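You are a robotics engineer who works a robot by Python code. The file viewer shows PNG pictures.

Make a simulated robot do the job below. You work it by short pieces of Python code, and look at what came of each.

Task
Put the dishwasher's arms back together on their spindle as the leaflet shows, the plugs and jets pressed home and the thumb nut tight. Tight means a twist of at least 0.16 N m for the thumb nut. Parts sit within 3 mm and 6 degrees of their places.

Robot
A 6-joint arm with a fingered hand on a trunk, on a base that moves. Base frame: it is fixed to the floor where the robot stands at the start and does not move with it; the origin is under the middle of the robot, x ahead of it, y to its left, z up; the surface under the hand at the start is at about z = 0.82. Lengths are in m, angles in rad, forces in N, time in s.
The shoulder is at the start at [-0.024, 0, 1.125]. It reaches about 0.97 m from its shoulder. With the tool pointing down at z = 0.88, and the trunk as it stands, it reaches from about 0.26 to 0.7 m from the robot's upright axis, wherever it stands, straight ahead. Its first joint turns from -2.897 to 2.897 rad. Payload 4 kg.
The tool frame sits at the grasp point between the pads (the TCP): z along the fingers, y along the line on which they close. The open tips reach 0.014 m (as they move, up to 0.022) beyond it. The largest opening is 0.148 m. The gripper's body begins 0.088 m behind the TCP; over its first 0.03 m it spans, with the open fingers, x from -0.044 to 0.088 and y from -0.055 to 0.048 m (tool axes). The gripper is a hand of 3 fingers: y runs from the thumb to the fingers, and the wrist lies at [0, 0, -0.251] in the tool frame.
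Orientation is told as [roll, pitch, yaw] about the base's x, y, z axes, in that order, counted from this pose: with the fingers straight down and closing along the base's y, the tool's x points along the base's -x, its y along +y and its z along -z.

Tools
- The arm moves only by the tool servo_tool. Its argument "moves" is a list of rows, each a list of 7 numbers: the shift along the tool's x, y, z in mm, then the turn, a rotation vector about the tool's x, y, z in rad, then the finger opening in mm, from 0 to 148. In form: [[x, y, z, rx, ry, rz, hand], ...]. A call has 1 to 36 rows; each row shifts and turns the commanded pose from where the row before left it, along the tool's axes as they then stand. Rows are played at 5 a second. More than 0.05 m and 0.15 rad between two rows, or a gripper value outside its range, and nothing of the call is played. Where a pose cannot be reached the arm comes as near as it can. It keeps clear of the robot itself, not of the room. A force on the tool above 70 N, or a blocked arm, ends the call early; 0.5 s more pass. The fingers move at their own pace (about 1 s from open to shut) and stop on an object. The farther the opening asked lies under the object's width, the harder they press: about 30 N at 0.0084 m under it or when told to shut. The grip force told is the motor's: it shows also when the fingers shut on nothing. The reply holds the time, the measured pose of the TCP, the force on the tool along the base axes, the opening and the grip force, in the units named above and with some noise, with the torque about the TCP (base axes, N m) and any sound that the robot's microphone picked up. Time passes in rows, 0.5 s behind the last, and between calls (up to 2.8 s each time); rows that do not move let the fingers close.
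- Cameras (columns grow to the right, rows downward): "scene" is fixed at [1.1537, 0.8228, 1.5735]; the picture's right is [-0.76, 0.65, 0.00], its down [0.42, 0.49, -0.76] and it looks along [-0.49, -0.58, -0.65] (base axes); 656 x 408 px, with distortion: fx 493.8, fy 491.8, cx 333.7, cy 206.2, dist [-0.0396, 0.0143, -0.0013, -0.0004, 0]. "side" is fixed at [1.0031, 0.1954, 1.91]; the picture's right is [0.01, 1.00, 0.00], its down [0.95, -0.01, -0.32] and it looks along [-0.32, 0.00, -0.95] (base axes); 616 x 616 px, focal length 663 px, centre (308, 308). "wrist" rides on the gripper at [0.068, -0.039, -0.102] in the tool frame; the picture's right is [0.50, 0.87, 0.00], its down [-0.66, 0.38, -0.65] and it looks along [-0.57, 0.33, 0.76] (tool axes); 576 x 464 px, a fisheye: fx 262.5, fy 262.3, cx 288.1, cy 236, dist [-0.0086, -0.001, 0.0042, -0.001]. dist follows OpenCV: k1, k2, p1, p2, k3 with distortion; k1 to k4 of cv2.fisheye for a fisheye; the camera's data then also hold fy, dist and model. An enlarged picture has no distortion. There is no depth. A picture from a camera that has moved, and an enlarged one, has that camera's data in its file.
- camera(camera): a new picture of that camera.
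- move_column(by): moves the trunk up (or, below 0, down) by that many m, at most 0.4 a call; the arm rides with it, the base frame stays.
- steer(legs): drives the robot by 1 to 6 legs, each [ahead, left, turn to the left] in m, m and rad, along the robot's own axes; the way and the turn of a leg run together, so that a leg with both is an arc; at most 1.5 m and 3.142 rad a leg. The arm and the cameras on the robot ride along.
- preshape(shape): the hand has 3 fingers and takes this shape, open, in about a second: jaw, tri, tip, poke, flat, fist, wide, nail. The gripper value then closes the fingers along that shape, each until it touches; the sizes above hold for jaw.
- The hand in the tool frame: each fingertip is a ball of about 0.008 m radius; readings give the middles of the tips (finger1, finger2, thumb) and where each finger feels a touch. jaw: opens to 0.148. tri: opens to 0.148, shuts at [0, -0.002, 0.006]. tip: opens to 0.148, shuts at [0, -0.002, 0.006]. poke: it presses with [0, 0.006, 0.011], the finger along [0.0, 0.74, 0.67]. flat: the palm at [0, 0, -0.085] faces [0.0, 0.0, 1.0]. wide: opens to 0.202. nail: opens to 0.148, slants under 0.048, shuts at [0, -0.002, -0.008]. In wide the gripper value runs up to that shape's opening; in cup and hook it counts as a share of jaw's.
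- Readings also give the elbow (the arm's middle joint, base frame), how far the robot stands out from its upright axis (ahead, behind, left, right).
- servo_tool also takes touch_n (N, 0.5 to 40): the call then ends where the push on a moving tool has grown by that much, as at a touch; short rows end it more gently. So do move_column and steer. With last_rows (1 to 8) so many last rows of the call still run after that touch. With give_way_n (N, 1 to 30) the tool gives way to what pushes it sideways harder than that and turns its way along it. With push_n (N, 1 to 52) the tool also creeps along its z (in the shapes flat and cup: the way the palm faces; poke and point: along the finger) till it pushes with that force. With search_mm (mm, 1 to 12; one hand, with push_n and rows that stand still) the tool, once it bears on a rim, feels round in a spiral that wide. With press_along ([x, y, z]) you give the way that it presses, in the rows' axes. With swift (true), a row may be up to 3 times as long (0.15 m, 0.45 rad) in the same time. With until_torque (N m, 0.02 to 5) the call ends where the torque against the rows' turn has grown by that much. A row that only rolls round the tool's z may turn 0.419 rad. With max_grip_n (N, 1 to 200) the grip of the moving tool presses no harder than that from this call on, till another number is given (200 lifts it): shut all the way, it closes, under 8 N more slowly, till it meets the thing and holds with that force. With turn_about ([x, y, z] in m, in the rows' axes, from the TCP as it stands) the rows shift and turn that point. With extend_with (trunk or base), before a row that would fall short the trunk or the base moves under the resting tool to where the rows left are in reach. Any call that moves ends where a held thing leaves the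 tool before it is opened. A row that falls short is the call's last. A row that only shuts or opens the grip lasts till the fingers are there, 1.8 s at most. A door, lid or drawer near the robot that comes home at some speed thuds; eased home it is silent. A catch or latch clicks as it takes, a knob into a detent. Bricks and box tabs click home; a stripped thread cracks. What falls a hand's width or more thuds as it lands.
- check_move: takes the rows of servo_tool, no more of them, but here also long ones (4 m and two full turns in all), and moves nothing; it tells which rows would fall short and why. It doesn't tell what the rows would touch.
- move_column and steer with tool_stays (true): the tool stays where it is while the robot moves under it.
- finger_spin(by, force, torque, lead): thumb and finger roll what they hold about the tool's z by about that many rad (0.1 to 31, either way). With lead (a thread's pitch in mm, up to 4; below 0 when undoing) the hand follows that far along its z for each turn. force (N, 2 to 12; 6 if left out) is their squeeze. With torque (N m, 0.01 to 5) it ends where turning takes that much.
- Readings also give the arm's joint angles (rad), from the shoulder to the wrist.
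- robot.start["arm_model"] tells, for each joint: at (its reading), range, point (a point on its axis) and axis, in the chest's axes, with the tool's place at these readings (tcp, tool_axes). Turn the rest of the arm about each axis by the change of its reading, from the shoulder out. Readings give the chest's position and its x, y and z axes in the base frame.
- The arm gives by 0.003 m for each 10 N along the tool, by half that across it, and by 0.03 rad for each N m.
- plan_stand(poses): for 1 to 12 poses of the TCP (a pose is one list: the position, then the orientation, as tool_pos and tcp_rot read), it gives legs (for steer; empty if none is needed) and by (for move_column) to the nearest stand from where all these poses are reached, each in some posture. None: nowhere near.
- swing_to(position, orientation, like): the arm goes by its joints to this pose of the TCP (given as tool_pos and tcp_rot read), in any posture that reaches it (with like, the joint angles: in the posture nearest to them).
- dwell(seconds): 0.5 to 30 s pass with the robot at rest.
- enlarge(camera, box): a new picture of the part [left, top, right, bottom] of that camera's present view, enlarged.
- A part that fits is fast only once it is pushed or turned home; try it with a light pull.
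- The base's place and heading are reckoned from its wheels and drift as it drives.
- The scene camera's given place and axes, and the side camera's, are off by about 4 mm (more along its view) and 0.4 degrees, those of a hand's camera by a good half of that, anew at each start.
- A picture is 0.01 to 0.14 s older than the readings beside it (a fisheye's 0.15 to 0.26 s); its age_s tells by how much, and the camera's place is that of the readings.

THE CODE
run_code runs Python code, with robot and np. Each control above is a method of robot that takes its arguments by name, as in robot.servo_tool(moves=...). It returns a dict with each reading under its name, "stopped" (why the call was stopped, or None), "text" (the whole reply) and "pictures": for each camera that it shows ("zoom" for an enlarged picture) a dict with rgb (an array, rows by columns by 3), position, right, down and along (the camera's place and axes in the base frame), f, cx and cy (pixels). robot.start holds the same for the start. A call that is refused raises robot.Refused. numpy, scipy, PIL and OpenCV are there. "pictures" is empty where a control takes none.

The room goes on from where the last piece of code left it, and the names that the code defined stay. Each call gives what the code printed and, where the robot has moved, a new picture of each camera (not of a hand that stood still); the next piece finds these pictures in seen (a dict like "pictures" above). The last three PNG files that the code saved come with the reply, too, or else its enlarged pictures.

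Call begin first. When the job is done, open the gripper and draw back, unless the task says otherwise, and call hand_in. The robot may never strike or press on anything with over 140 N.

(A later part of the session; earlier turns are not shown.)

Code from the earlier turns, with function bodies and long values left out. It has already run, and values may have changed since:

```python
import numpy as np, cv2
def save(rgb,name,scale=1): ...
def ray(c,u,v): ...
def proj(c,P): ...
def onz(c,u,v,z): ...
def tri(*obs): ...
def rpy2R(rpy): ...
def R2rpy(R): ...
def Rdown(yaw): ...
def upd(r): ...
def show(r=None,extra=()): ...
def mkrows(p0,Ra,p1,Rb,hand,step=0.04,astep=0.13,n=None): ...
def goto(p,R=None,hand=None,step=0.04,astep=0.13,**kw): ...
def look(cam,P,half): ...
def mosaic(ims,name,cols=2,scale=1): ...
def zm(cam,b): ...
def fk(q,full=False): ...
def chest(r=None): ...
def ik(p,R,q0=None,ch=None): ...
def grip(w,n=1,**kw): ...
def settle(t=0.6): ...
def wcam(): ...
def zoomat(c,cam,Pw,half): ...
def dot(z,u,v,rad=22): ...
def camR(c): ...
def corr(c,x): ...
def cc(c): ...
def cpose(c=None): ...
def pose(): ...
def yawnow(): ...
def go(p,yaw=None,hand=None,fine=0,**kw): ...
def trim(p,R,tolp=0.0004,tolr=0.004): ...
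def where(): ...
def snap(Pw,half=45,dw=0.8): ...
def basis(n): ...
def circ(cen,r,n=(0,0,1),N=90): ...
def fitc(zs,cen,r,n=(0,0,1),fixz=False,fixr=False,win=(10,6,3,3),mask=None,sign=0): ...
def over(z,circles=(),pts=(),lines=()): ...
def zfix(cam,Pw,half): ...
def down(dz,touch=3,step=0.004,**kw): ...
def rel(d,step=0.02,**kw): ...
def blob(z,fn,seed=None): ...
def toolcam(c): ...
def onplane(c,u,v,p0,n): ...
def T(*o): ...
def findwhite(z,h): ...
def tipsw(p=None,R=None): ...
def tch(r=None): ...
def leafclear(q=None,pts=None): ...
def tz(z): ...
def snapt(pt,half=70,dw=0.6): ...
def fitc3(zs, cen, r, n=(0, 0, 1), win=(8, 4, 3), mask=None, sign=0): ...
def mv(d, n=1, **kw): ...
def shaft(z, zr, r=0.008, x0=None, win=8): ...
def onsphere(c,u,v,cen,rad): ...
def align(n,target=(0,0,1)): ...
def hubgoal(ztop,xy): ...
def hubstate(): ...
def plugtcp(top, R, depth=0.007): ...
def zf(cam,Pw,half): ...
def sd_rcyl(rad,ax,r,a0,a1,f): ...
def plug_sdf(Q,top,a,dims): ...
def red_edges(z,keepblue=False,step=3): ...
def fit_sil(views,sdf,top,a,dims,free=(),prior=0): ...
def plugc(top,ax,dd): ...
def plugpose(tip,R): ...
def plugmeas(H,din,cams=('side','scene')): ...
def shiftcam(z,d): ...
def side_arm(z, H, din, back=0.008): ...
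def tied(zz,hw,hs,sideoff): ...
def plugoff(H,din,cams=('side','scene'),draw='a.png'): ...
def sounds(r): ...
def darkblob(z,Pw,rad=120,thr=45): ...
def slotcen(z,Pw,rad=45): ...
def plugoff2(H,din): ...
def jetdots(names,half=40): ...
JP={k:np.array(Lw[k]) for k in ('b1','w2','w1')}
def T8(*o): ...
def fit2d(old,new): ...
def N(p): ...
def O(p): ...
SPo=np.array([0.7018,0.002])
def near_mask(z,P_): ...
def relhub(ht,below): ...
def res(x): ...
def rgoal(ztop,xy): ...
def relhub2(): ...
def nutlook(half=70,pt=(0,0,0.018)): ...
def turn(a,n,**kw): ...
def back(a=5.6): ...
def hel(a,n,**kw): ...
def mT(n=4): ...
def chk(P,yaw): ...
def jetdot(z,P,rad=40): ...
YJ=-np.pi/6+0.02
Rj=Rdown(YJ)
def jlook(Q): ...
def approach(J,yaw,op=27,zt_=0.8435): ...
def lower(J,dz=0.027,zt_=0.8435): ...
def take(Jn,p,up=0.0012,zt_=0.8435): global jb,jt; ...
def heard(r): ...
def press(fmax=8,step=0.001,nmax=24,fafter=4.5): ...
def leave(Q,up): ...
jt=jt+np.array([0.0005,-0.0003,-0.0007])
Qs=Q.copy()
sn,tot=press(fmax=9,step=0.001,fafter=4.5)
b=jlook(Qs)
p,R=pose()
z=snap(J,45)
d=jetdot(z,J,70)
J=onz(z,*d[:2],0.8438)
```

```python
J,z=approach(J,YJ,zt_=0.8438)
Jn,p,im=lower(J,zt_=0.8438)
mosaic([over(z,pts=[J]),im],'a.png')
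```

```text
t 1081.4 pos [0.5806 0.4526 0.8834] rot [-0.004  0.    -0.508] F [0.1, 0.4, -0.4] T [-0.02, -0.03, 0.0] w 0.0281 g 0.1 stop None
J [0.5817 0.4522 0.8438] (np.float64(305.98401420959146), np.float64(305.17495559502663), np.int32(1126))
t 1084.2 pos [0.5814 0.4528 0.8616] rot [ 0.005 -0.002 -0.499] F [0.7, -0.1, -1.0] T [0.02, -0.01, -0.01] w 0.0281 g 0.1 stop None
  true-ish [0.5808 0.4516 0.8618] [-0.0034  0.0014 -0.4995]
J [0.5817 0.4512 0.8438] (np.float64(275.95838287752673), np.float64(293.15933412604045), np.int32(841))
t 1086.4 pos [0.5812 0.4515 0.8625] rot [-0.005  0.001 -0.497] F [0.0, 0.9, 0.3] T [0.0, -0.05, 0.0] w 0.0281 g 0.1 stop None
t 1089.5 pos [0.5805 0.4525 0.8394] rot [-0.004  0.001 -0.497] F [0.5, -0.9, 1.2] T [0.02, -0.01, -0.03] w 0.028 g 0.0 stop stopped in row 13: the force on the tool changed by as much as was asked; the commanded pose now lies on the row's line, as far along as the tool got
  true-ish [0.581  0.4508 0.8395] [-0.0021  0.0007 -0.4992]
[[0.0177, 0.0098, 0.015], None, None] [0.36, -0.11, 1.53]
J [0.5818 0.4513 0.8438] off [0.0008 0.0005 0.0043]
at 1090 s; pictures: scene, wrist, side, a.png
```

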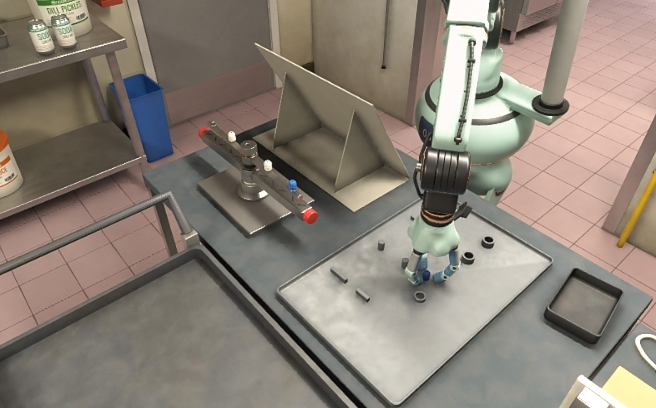

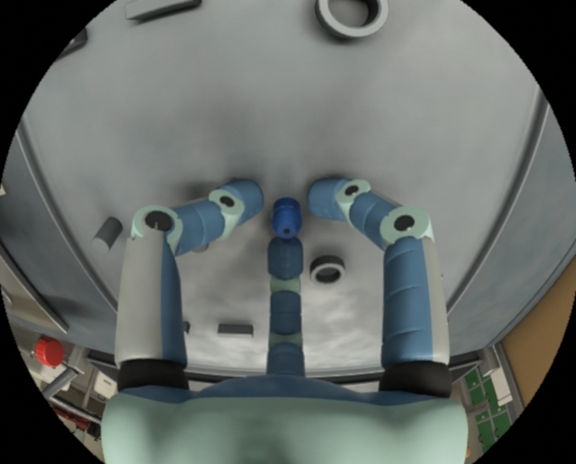

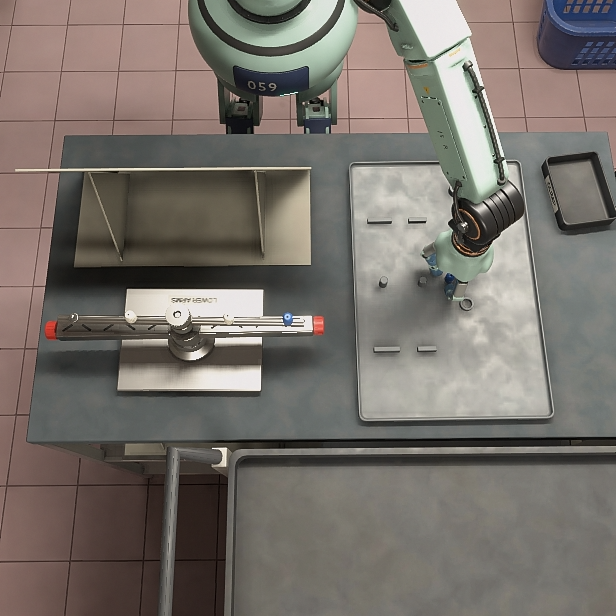

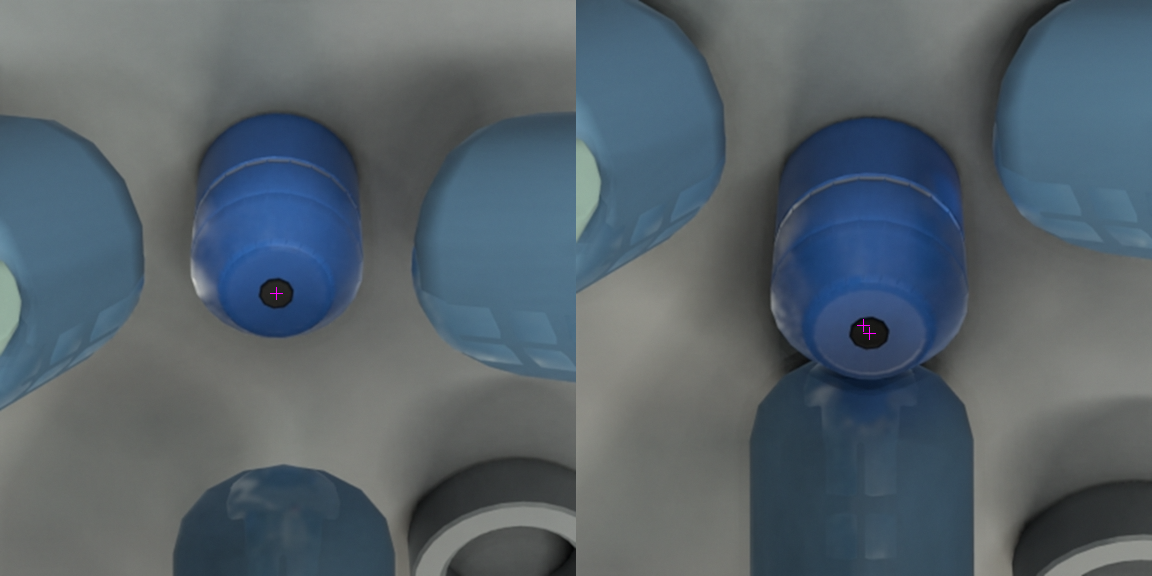

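```python
a,b=take(Jn,p,up=0.0015,zt_=0.8438)
go([0.60,0.45,0.94],YJ,step=0.02)
go([0.69,0.35,1.03],YJ,step=0.03)
go([0.70,0.10,1.03],YJ,step=0.03)
Q=np.array([0.7025,-0.155,0.952]);Qs=Q+[0.001,-0.0025,0]
print(chk(Q+[0,0,-0.01],YJ),chk(Q+[0,0,0.075],YJ))
go([Q[0],Q[1],1.025],YJ,step=0.03)
go([Q[0],Q[1],0.997],YJ,fine=1,step=0.01)
zb=snap(Q,45);where();print(leafclear())
c=zf('scene',O(Qs+[0,0,0.012]),20)
mosaic([a,b,over(zb,[[*Q[:2],0.9435,0.007]],pts=[Q]),c['rgb']],'a.png')
```

```text
t 1090.8 pos [0.5802 0.4515 0.8397] rot [-0.005  0.001 -0.497] F [0.4, -0.1, 0.0] T [-0.01, 0.0, -0.02] w 0.0287 g 0.1 stop None
t 1093.7 pos [0.5803 0.4515 0.8398] rot [-0.005  0.001 -0.497] F [-0.6, 1.2, 0.1] T [0.02, -0.01, 0.02] w 0.0135 g 14.8 stop None
   touch [[0.0058, 0.0031, 0.0064], [-0.0071, 0.0045, 0.005], [-0.0002, -0.0078, 0.0056]]
   fingertips [[0.0111, 0.0061, 0.0054], [-0.0126, 0.0071, 0.005], [0.0001, -0.0135, 0.005]]
t 1095.9 pos [0.5812 0.452  0.8704] rot [-0.005  0.001 -0.497] F [-0.1, -0.7, -0.2] T [-0.01, 0.0, -0.02] w 0.0135 g 14.8 stop None
[[0.006, 0.0032, 0.0055], [-0.0066, 0.0041, 0.0038], [0.0003, -0.0087, 0.0051]] 0.0135
jt [ 0.0001 -0.0011 -0.0053] (np.float64(275.20285714285717), np.float64(349.12380952380954), np.int32(1050))
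t 1097.7 pos [0.6006 0.4515 0.9401] rot [-0.001  0.001 -0.508] F [0.8, 0.0, -0.6] T [0.0, 0.0, -0.02] w 0.0144 g 15.0 stop None
t 1099.4 pos [0.6883 0.3514 1.0302] rot [-0.001  0.003 -0.508] F [0.3, 1.1, 1.0] T [-0.03, 0.02, 0.0] w 0.0144 g 14.5 stop None
t 1101.6 pos [0.7017 0.1004 1.0294] rot [ 0.001  0.001 -0.499] F [-0.8, 0.2, 1.0] T [0.0, -0.05, 0.0] w 0.0136 g 15.1 stop None
every row is in reach every row is in reach
t 1103.9 pos [ 0.7014 -0.153   1.0274] rot [-0.001  0.001 -0.499] F [-0.6, 0.6, -0.3] T [0.02, 0.01, -0.01] w 0.0135 g 15.3 stop None
t 1104.9 pos [ 0.7009 -0.1544  0.9946] rot [-0.002  0.001 -0.508] F [0.0, -0.1, 0.3] T [0.0, -0.01, 0.0] w 0.0135 g 14.6 stop None
  true-ish [ 0.7035 -0.1557  0.9962] [-0.0016 -0.0015 -0.5002]
[0.254 0.207]
at 1107 s; pictures: scene, wrist, side, a.png
```

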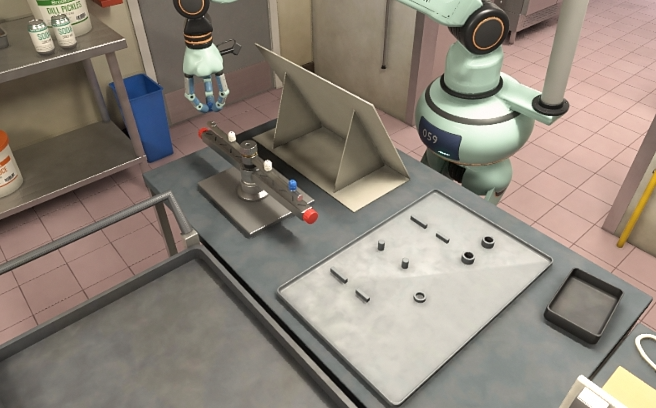

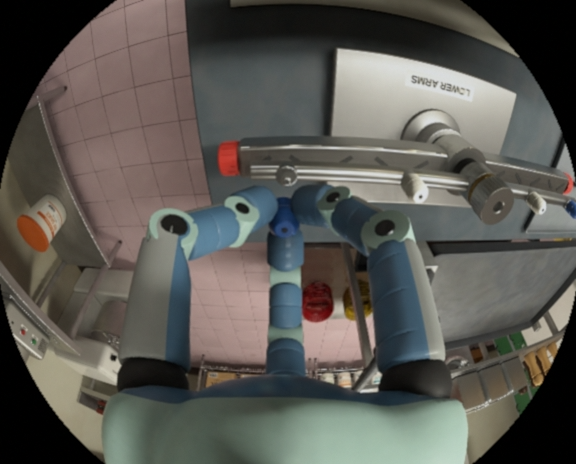

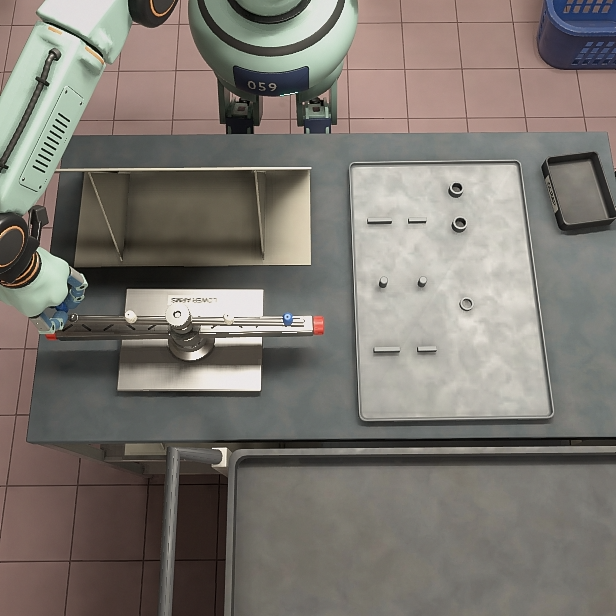

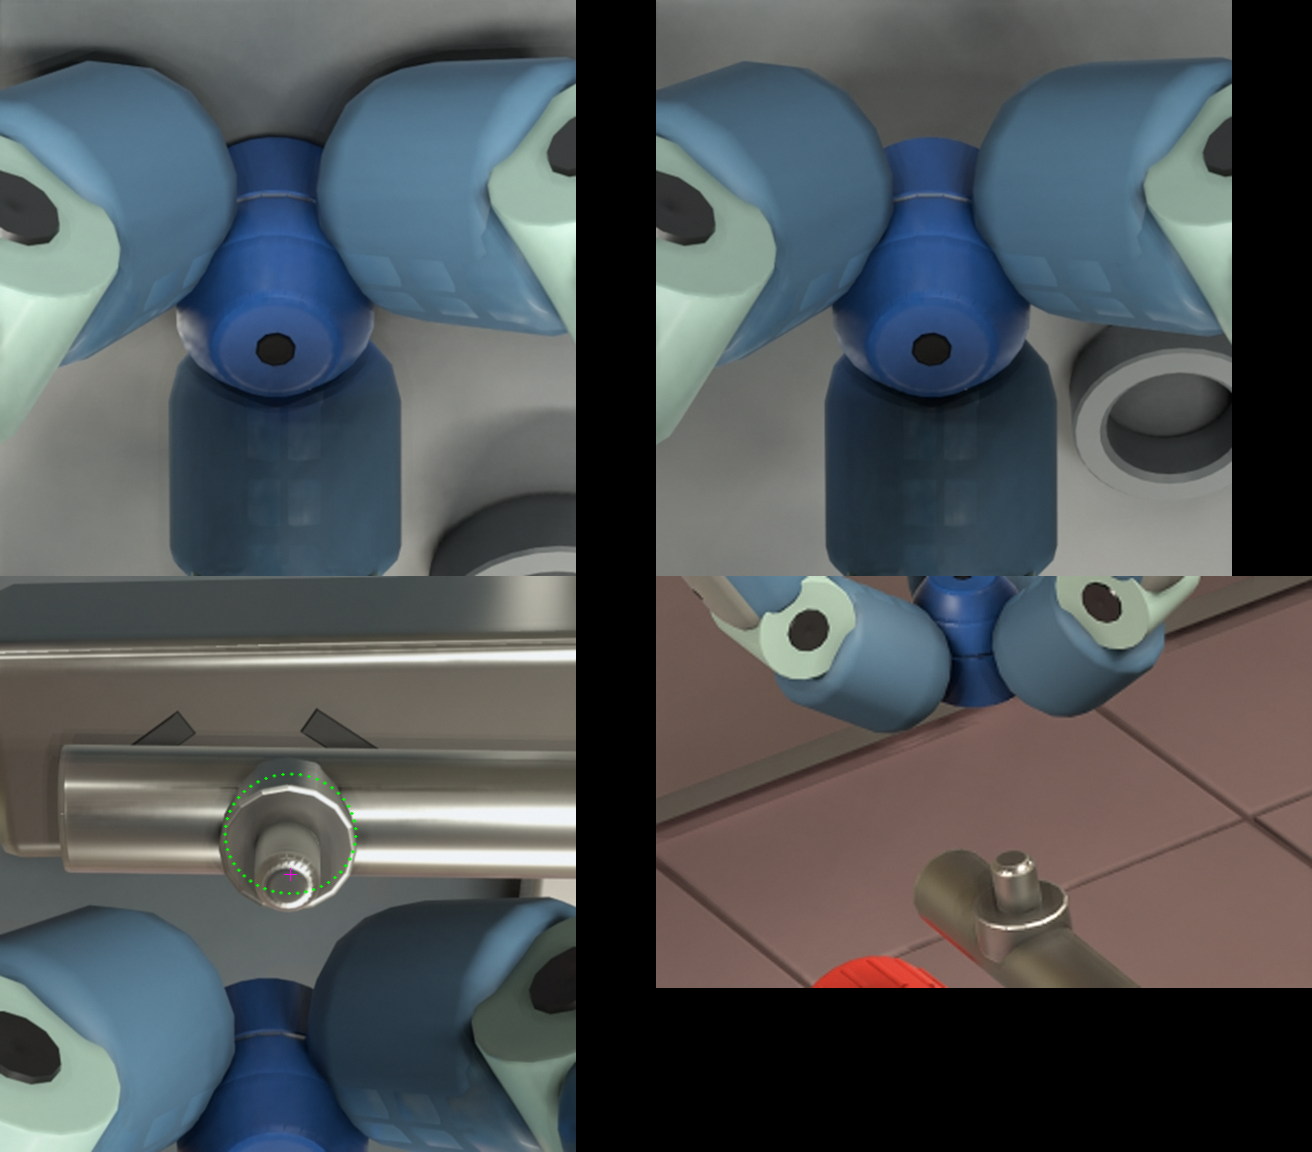

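```python
Q=onz(zb,287,311,0.952);print(Q)
jt=jt+np.array([-0.0005,0.0003,0.0007]);jb=jt+[0,0,0.02]
tgt=Q+[0,0,0.0055]-Rj@jb;print(tgt)
go(tgt,YJ,fine=1,step=0.006)
a=jlook(Qs)
mosaic(a,'a.png')
```

```text
[ 0.704  -0.1553  0.952 ]
[ 0.7041 -0.1545  0.9729]
t 1108.1 pos [ 0.7034 -0.1519  0.9732] rot [ 0.001  0.009 -0.509] F [0.1, 0.6, 0.4] T [-0.01, 0.04, 0.03] w 0.0135 g 15.0 stop None
p [ 0.7033 -0.1548  0.9742] jet bottom [ 0.7033 -0.1556  0.9587] F [-0.3, -0.1, -0.2] w 0.0135
at 1110 s; pictures: scene, wrist, side, a.png
```

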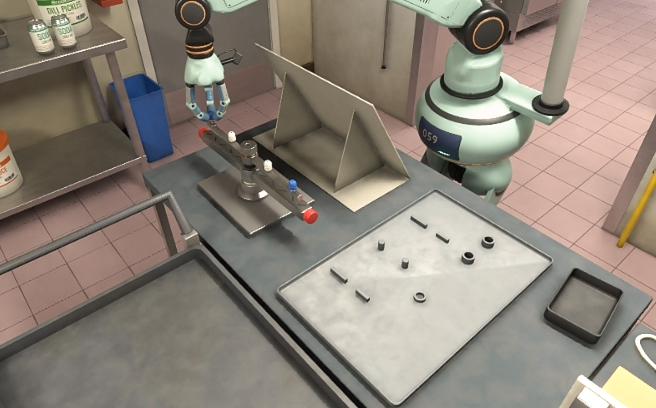

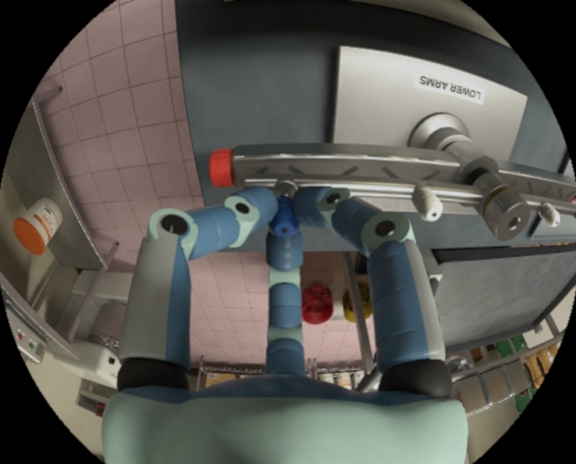

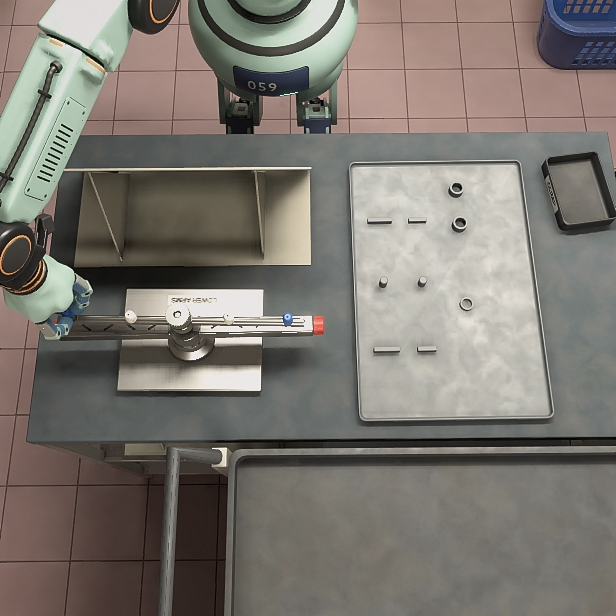

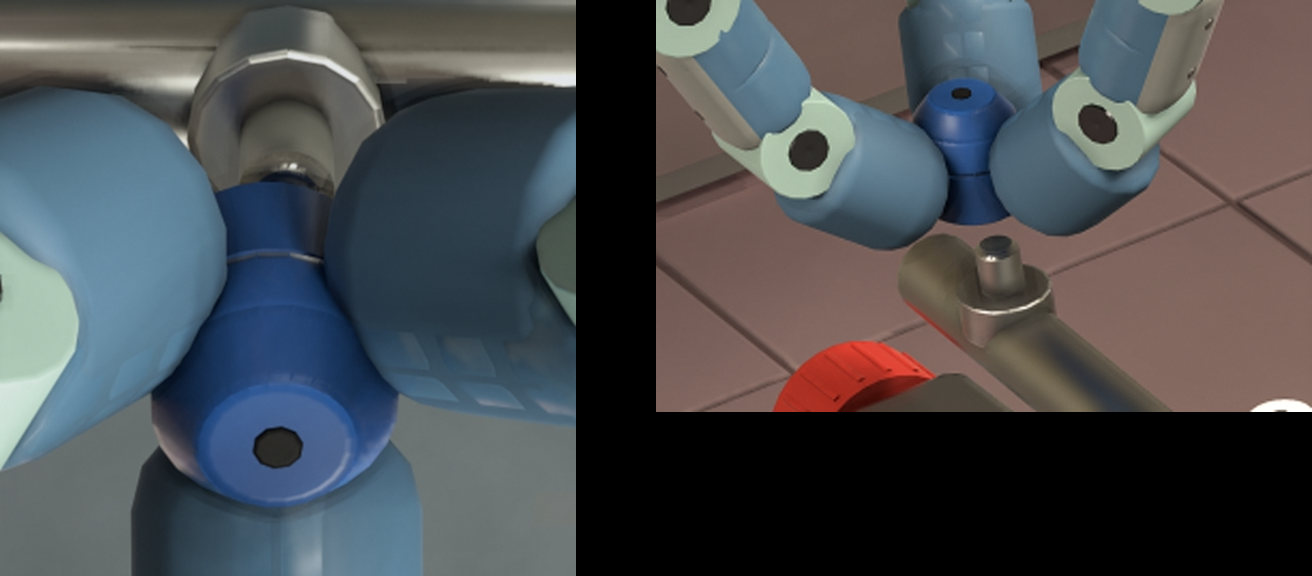

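```python
mv([-0.0013,0.0013,-0.0025])
a=jlook(Qs)
mosaic(a,'a.png')
```

```text
t 1110.4 pos [ 0.7034 -0.1534  0.9703] rot [ 0.008 -0.004 -0.499] F [-0.4, -0.3, 0.7] T [-0.05, 0.0, 0.0] w 0.0135 g 15.2 stop None
p [ 0.7041 -0.1549  0.9717] jet bottom [ 0.7041 -0.1557  0.9563] F [0.0, -0.06, -0.22] w 0.0135
at 1111 s; pictures: scene, wrist, side, a.png
```

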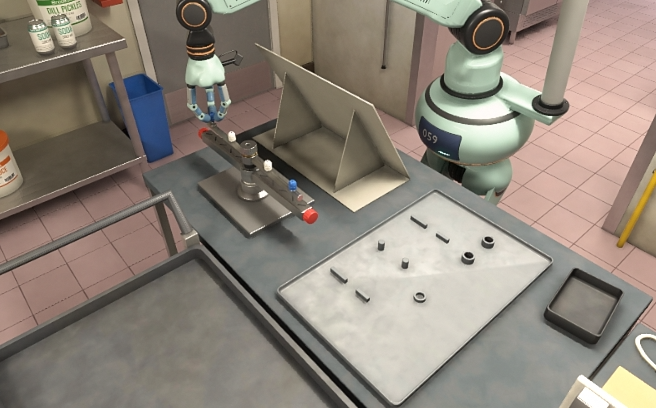

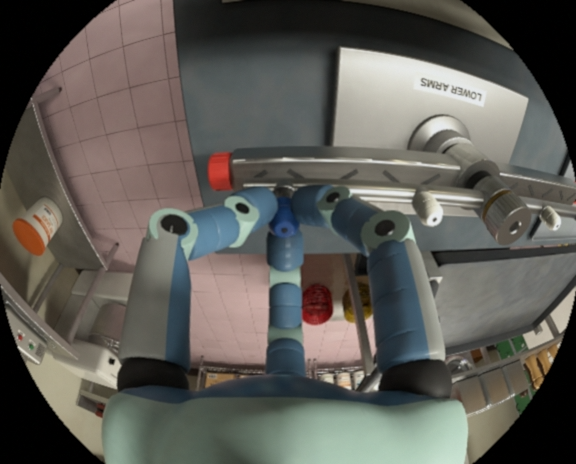

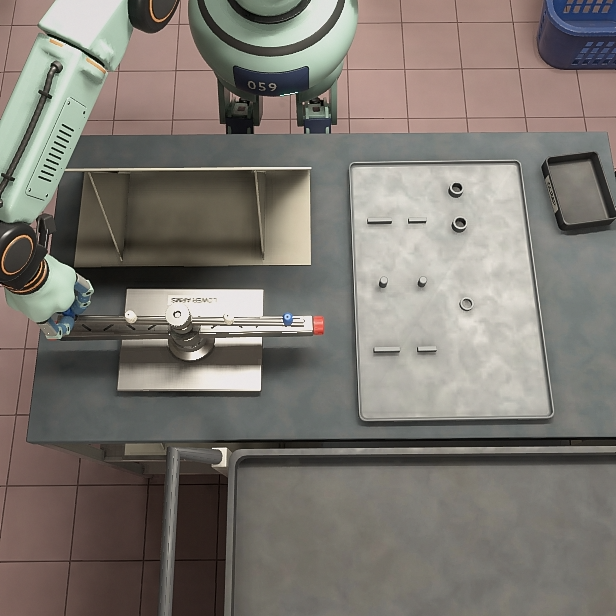

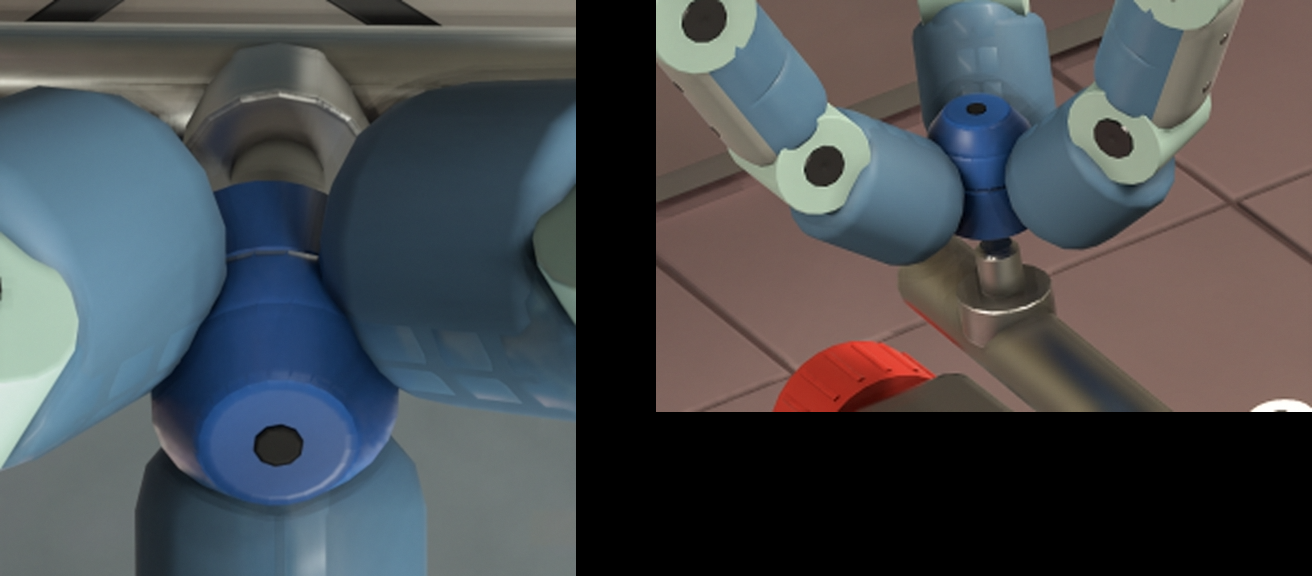

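```python
r=mv([0.0,0.0004,0])
r=mv([0,0,-0.0105],n=11,touch_n=2.5);print(sounds(r))
b=jlook(Qs)
mosaic(b,'a.png')
```

```text
t 1111.3 pos [ 0.7034 -0.1534  0.9703] rot [ 0.008 -0.004 -0.499] F [0.3, 0.6, 0.5] T [0.0, -0.01, 0.0] w 0.0135 g 15.1 stop None
t 1114.0 pos [ 0.701  -0.1533  0.9588] rot [ 0.008 -0.004 -0.499] F [0.3, 0.1, -0.4] T [-0.01, 0.05, 0.03] w 0.0135 g 15.5 stop None
None
p [ 0.7033 -0.1549  0.9598] jet bottom [ 0.7033 -0.1556  0.9444] F [-0.12, 0.29, 0.09] w 0.0135
at 1115 s; pictures: scene, wrist, side, a.png
```

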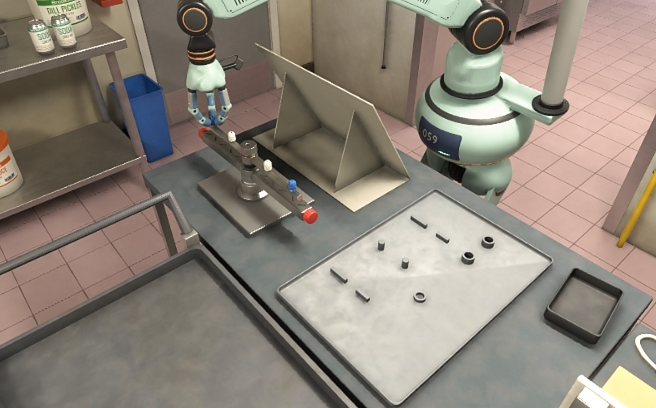

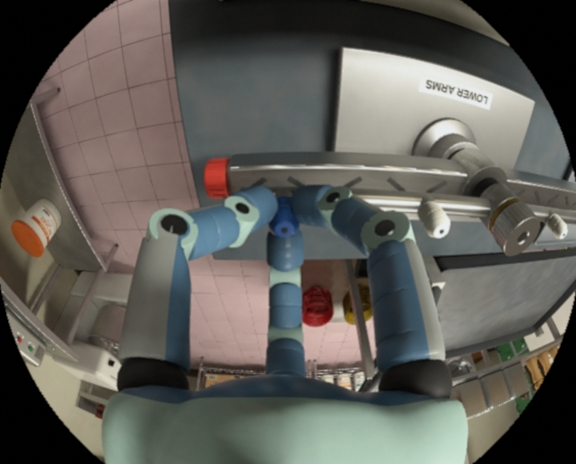

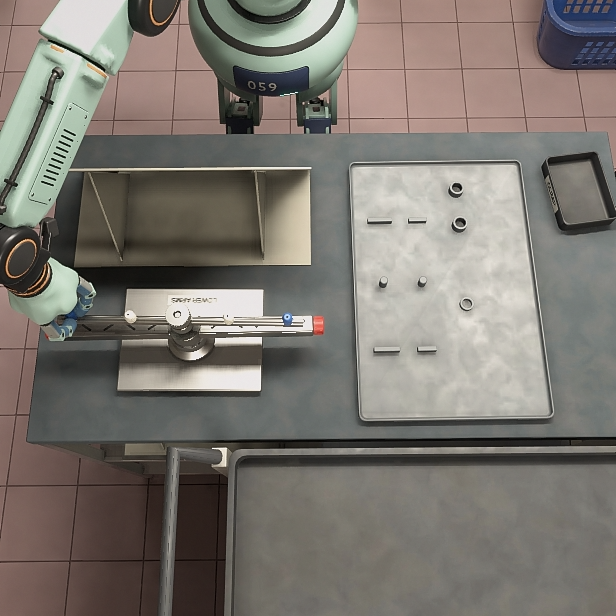

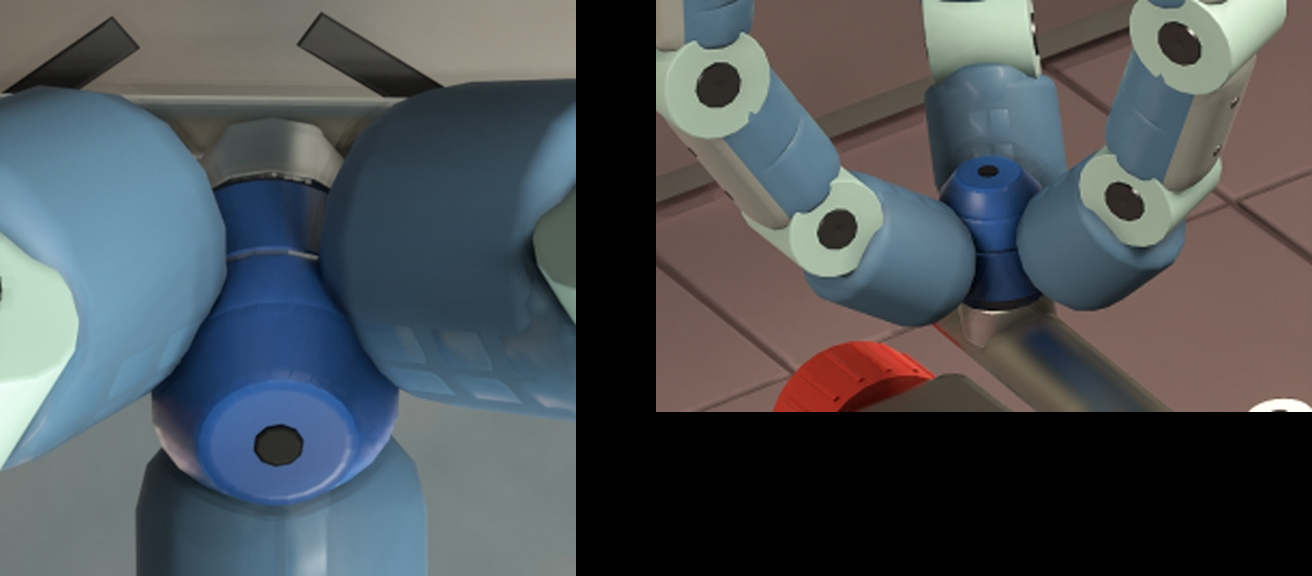

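```python
sn,tot=press(fmax=8,step=0.001,fafter=3.5);print(sn,tot)
b=jlook(Qs)
mosaic(b,'a.png')
```

```text
0 [ 0.702  -0.1545  0.9596] [0.3, -0.22, -0.27] 0.0135 None
1 [ 0.7033 -0.1542  0.9581] [0.39, 0.03, 0.07] 0.0137 None
2 [ 0.7028 -0.1542  0.9566] [-0.03, 0.14, 0.33] 0.0137 None
3 [ 0.7034 -0.1547  0.9556] [-0.4, -0.05, 0.01] 0.0137 None
4 [ 0.7021 -0.1548  0.9549] [-0.15, 0.17, -0.13] 0.0137 None
5 [ 0.7026 -0.1545  0.9539] [-0.34, -0.99, 0.08] 0.0137 None
6 [ 0.703  -0.1537  0.9524] [0.34, -0.74, 0.61] 0.0137 None
7 [ 0.704  -0.1544  0.9523] [0.01, -0.56, 1.25] 0.0137 None
   SOUND ['heard: snap']
8 [ 0.7031 -0.1538  0.9507] [-0.5, -0.34, 1.65] 0.0137 None
9 [ 0.7024 -0.1545  0.9495] [-0.43, -1.27, 3.0] 0.0137 None
10 [ 0.7024 -0.1546  0.9491] [0.27, -0.92, 3.92] 0.0137 None
True 0.011000000000000003
p [ 0.7024 -0.1546  0.9491] jet bottom [ 0.7024 -0.1554  0.9337] F [-0.17, -0.87, 3.75] w 0.0137
at 1128 s; pictures: scene, wrist, side, a.png
```

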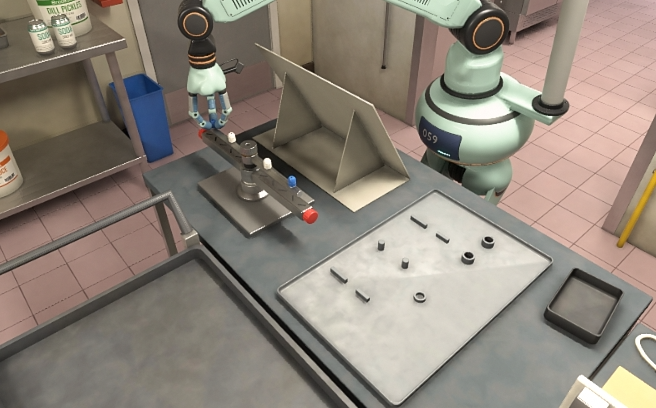

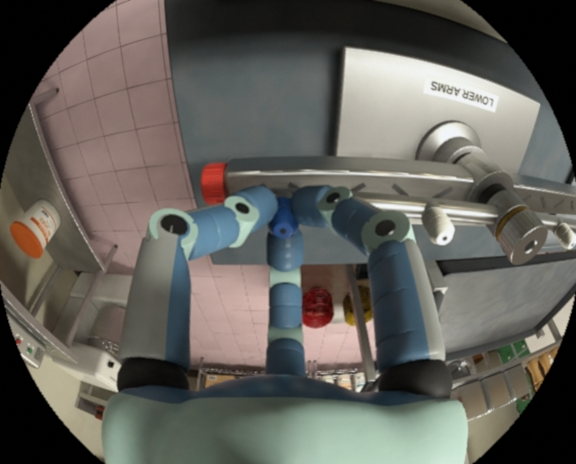

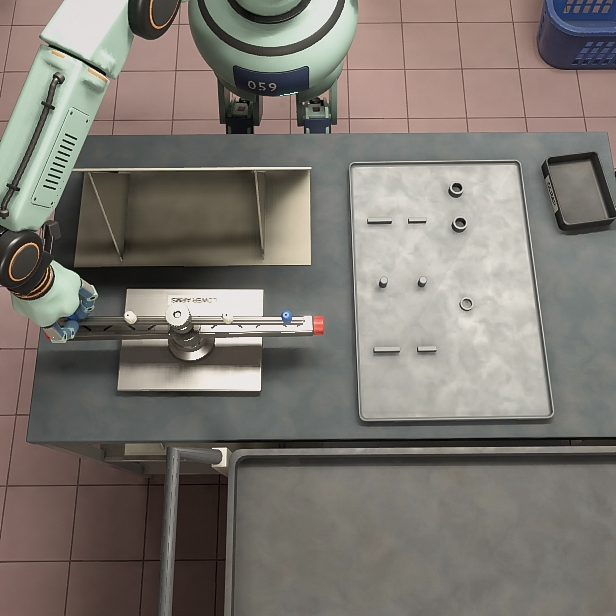

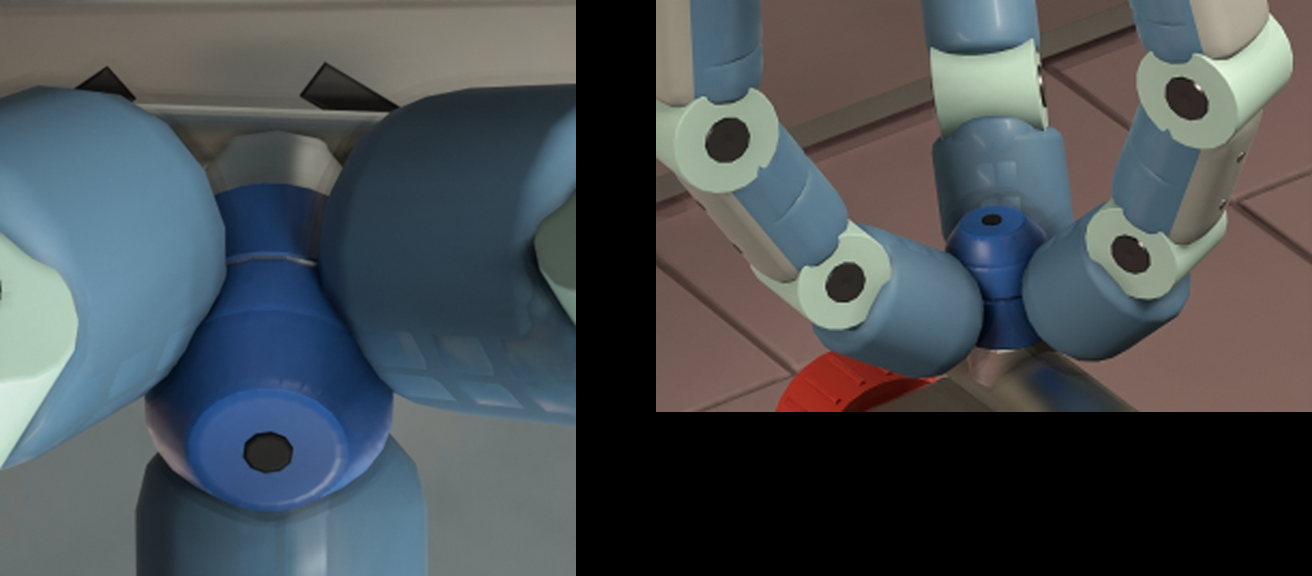

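```python
r=mv([0.0008,0,0.0102],n=10);r=settle(0.5);print(r['mean force']);where()
r=grip(20,2);r=grip(26,1)
r=mv([0,0,0.035],n=5)
z=snap(Qs,30)
p,R=pose();go([p[0],p[1],1.04],YJ)
go([0.70,0.15,1.04],YJ);go([0.68,0.42,1.05],YJ)
s=zf('side',[*SPo,0.92],150)
c2=zf('scene',[*SPo,0.93],80)
mosaic([z['rgb'],c2['rgb'],s['rgb']],'a.png')
```

```text
t 1130.2 pos [ 0.7023 -0.1515  0.957 ] rot [ 0.008 -0.002 -0.499] F [0.4, 1.3, 0.5] T [0.0, 0.01, -0.02] w 0.0141 g 14.4 stop None
[0.3, 0.84, -0.06]
  true-ish [ 0.7031 -0.1535  0.958 ] [ 0.0077 -0.0017 -0.5009]
t 1133.9 pos [ 0.703  -0.1531  0.994 ] rot [ 0.008 -0.004 -0.499] F [-0.9, -0.3, -0.4] T [0.0, -0.01, -0.01] w 0.0256 g 0.1 stop None
t 1135.5 pos [ 0.7032 -0.1533  1.0413] rot [-0.001 -0.001 -0.5  ] F [-0.6, -0.7, -0.2] T [0.01, 0.03, 0.03] w 0.0256 g 0.0 stop None
t 1137.6 pos [0.7017 0.149  1.0399] rot [-0.004 -0.002 -0.509] F [0.3, -0.4, 0.3] T [-0.02, 0.04, 0.0] w 0.0256 g 0.0 stop None
t 1139.4 pos [0.678  0.4214 1.0536] rot [ 0.001  0.003 -0.51 ] F [-1.6, 0.1, -0.5] T [0.01, -0.02, 0.01] w 0.0256 g 0.1 stop None
at 1139 s; pictures: scene, wrist, side, a.png
```

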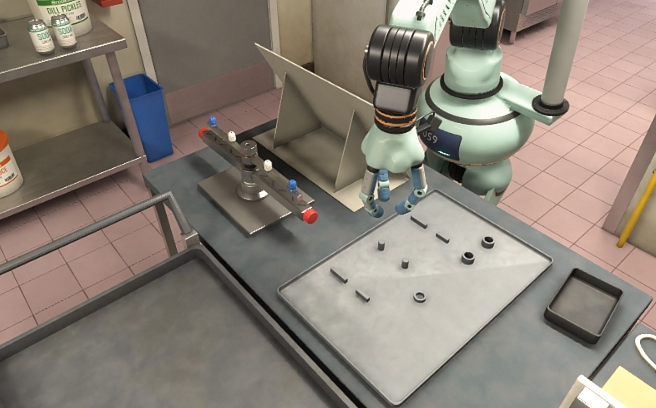

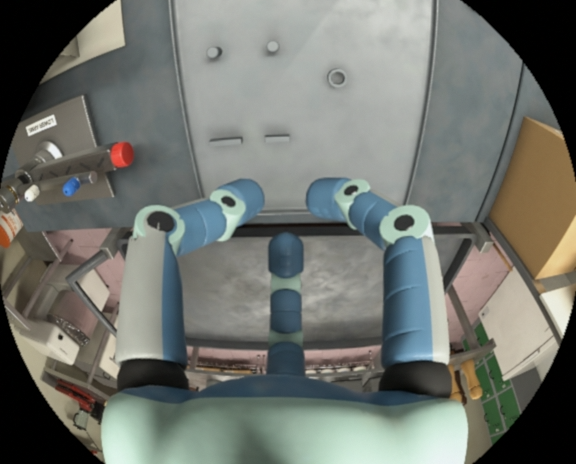

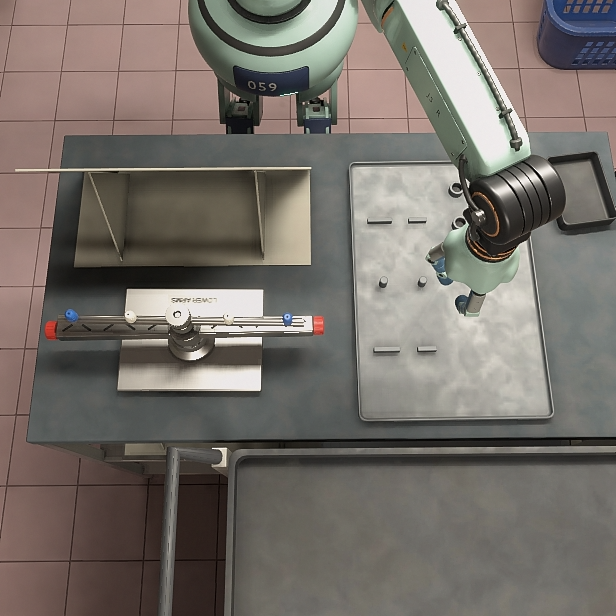

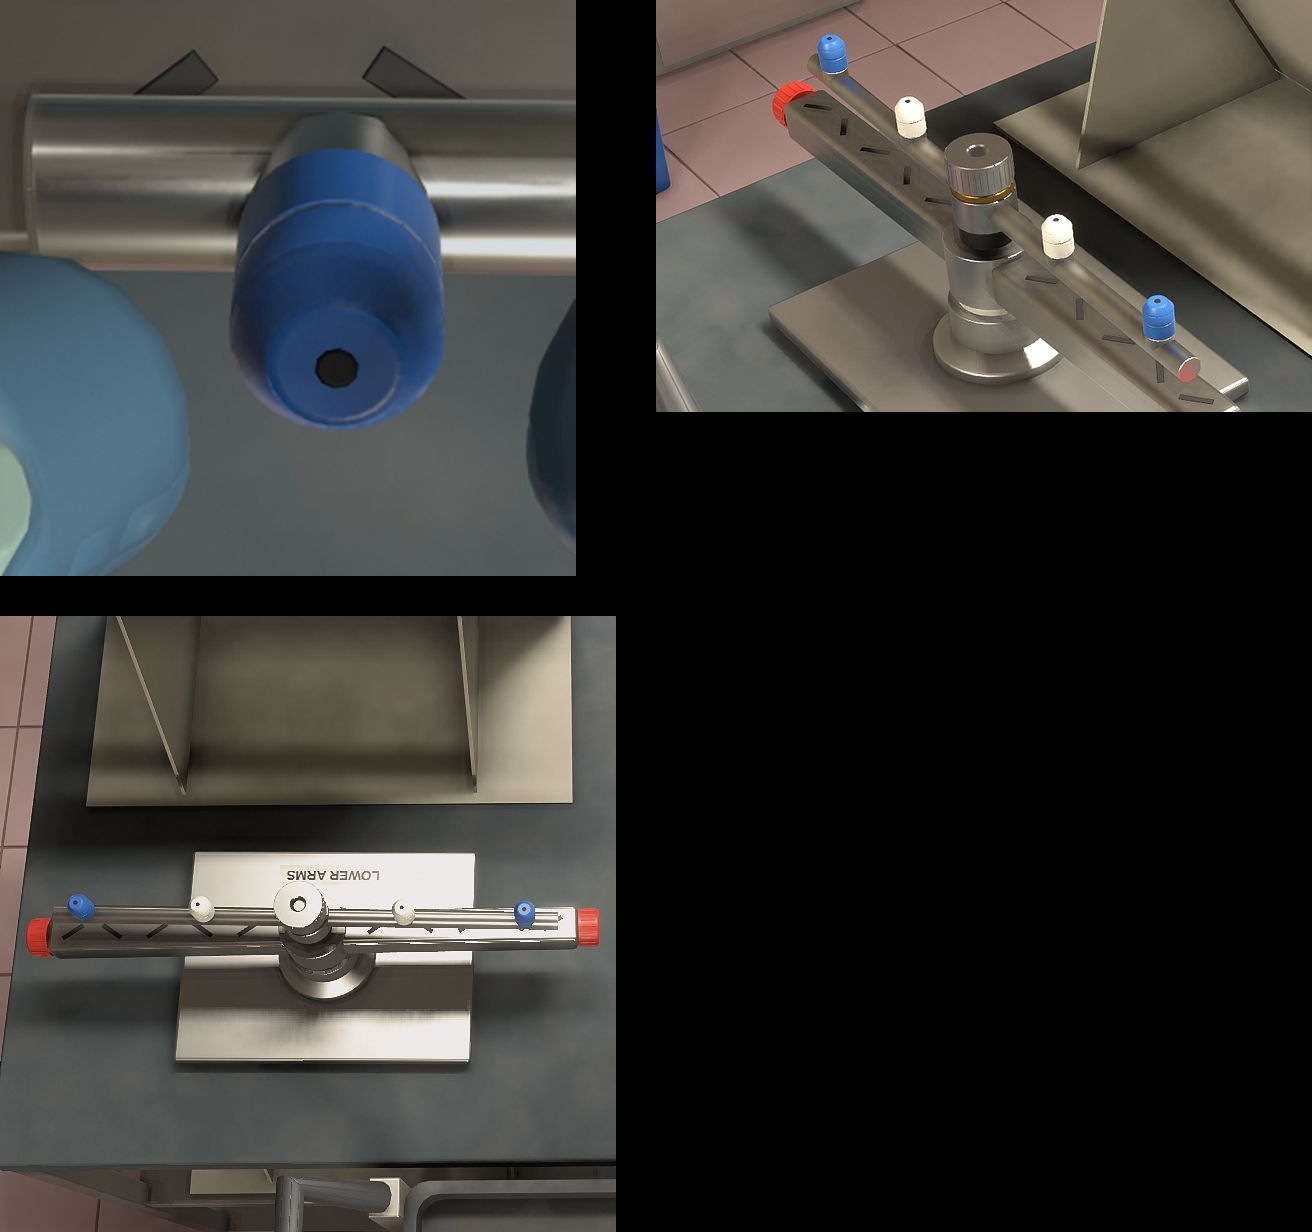

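```python
def yaws(showit=False):
    s=zf('side',[*SPo,0.92],150);im=s['rgb'].astype(float)
    red=(im[...,0]>150)&(im[...,1]<95)&(im[...,2]<95);blue=(im[...,2]>im[...,0]+60)&(im[...,2]>120)
    out={}
    for nm,m,zz in (('wash',red,0.8945),('rinse',blue,0.954)):
        m=m.copy();m[:270]=0;m[360:]=0
        P=[]
        for sl in ((0,110),(500,616)):
            vv,uu=np.nonzero(m[:,sl[0]:sl[1]]);P.append(onz(s,uu.mean()+sl[0],vv.mean(),zz))
        d=P[1]-P[0];out[nm]=(round(float(np.arctan2(-d[0],d[1])),4),np.round(P,4).tolist())
    g=im.mean(2);pts=[]
    for u in range(205,465,10):
        col=g[228:248,u-2:u+3].mean(1);dv=np.diff(col);k=dv.argmax();w=dv[k-1:k+2].clip(0)
        pts.append(onz(s,u,228+k+0.5+(w@[-1,0,1])/w.sum(),0.83))
    pts=np.array(pts);out['plate']=round(float(-np.polyfit(pts[:,1],pts[:,0],1)[0]),4)
    print(out);return s,out
s,o=yaws()
ims=[zf('scene',[SPo[0],SPo[1]+0.21,0.8945],22)['rgb'],zf('scene',[SPo[0],SPo[1]-0.2,0.91],26)['rgb'],zf('scene',[*SPo,0.92],50)['rgb'],zf('side',[SPo[0],SPo[1]+0.2,0.9],30)['rgb'],zf('side',[SPo[0],SPo[1]-0.2,0.9],30)['rgb']]
mosaic(ims,'a.png',cols=3,scale=0.7)
```

```text
{'wash': (0.018, [[0.7048, -0.2122, 0.8945], [0.6971, 0.2162, 0.8945]]), 'rinse': (-0.0086, [[0.6994, -0.1594, 0.954], [0.7022, 0.1672, 0.954]]), 'plate': 0.0001}
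at 1139 s; pictures: a.png
```

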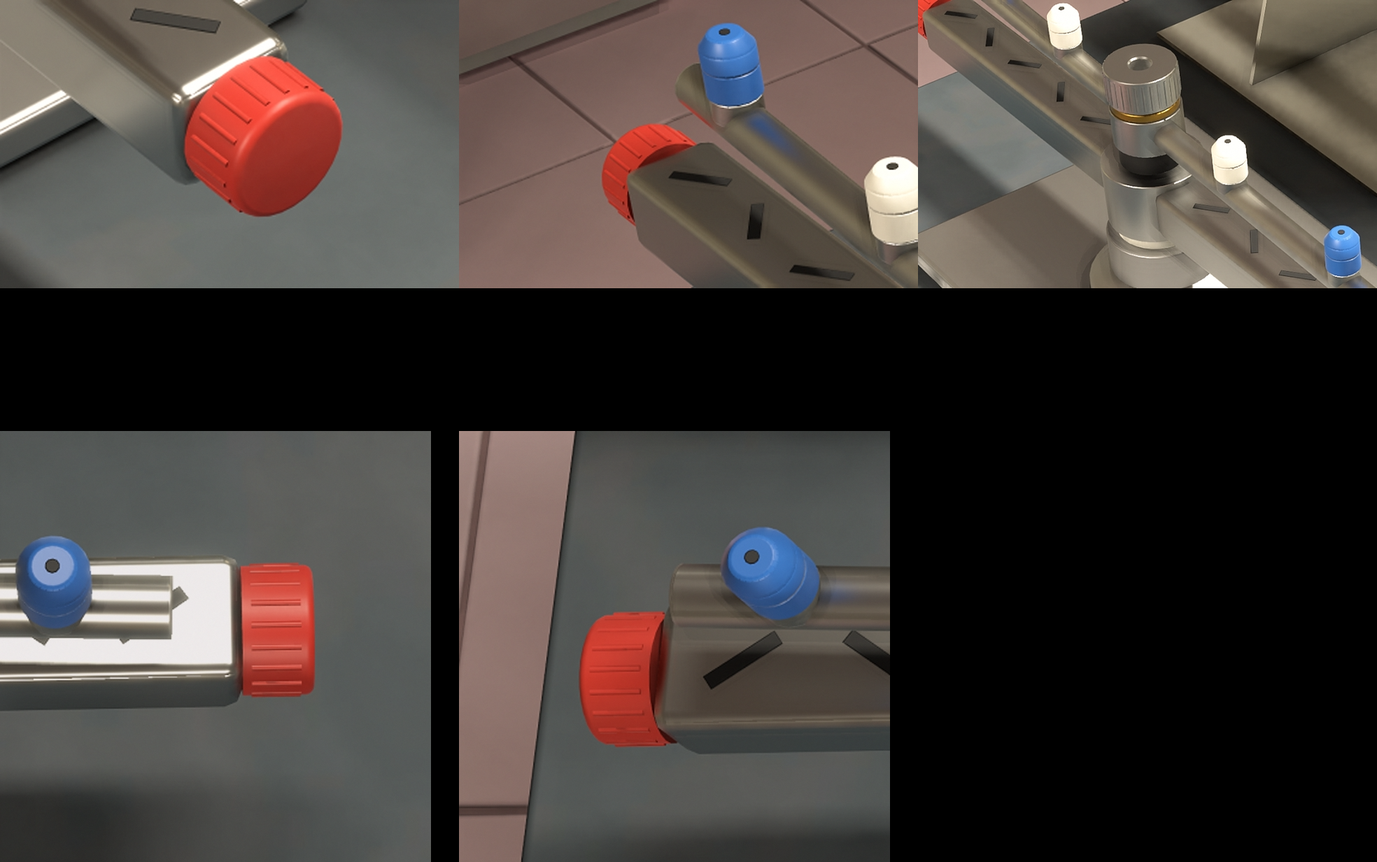

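```python
PL=N(np.array([0.6971,0.2162,0.8945]))+[-0.001,0.001,0];print(PL)
go([0.725,0.30,1.04],-np.pi/2,hand=110)
go([0.725,PL[1]+0.003,1.01],-np.pi/2,fine=1)
z=snap(PL,60);p,R=where();print(tipsw())
s=zf('side',O(PL),90)
mosaic([over(z,[([*PL,0.014],(0,1,0))],pts=[PL]),s['rgb']],'a.png')
```

```text
[0.6939 0.2231 0.8945]
t 1141.5 pos [0.7262 0.3014 1.041 ] rot [-0.008  0.007 -1.566] F [0.4, -0.2, 0.2] T [-0.03, -0.03, -0.01] w 0.109 g 0.2 stop None
t 1142.6 pos [0.7245 0.2271 1.0107] rot [ 0.003  0.003 -1.566] F [-0.6, -0.1, -0.2] T [0.01, -0.02, 0.03] w 0.109 g 0.1 stop None
  true-ish [0.7258 0.2245 1.0106] [ 0.0013  0.0007 -1.5756]
[[0.7574 0.2776 1.0038]
 [0.756  0.1707 1.0048]
 [0.6631 0.2242 1.0046]]
at 1144 s; pictures: scene, wrist, side, a.png
```

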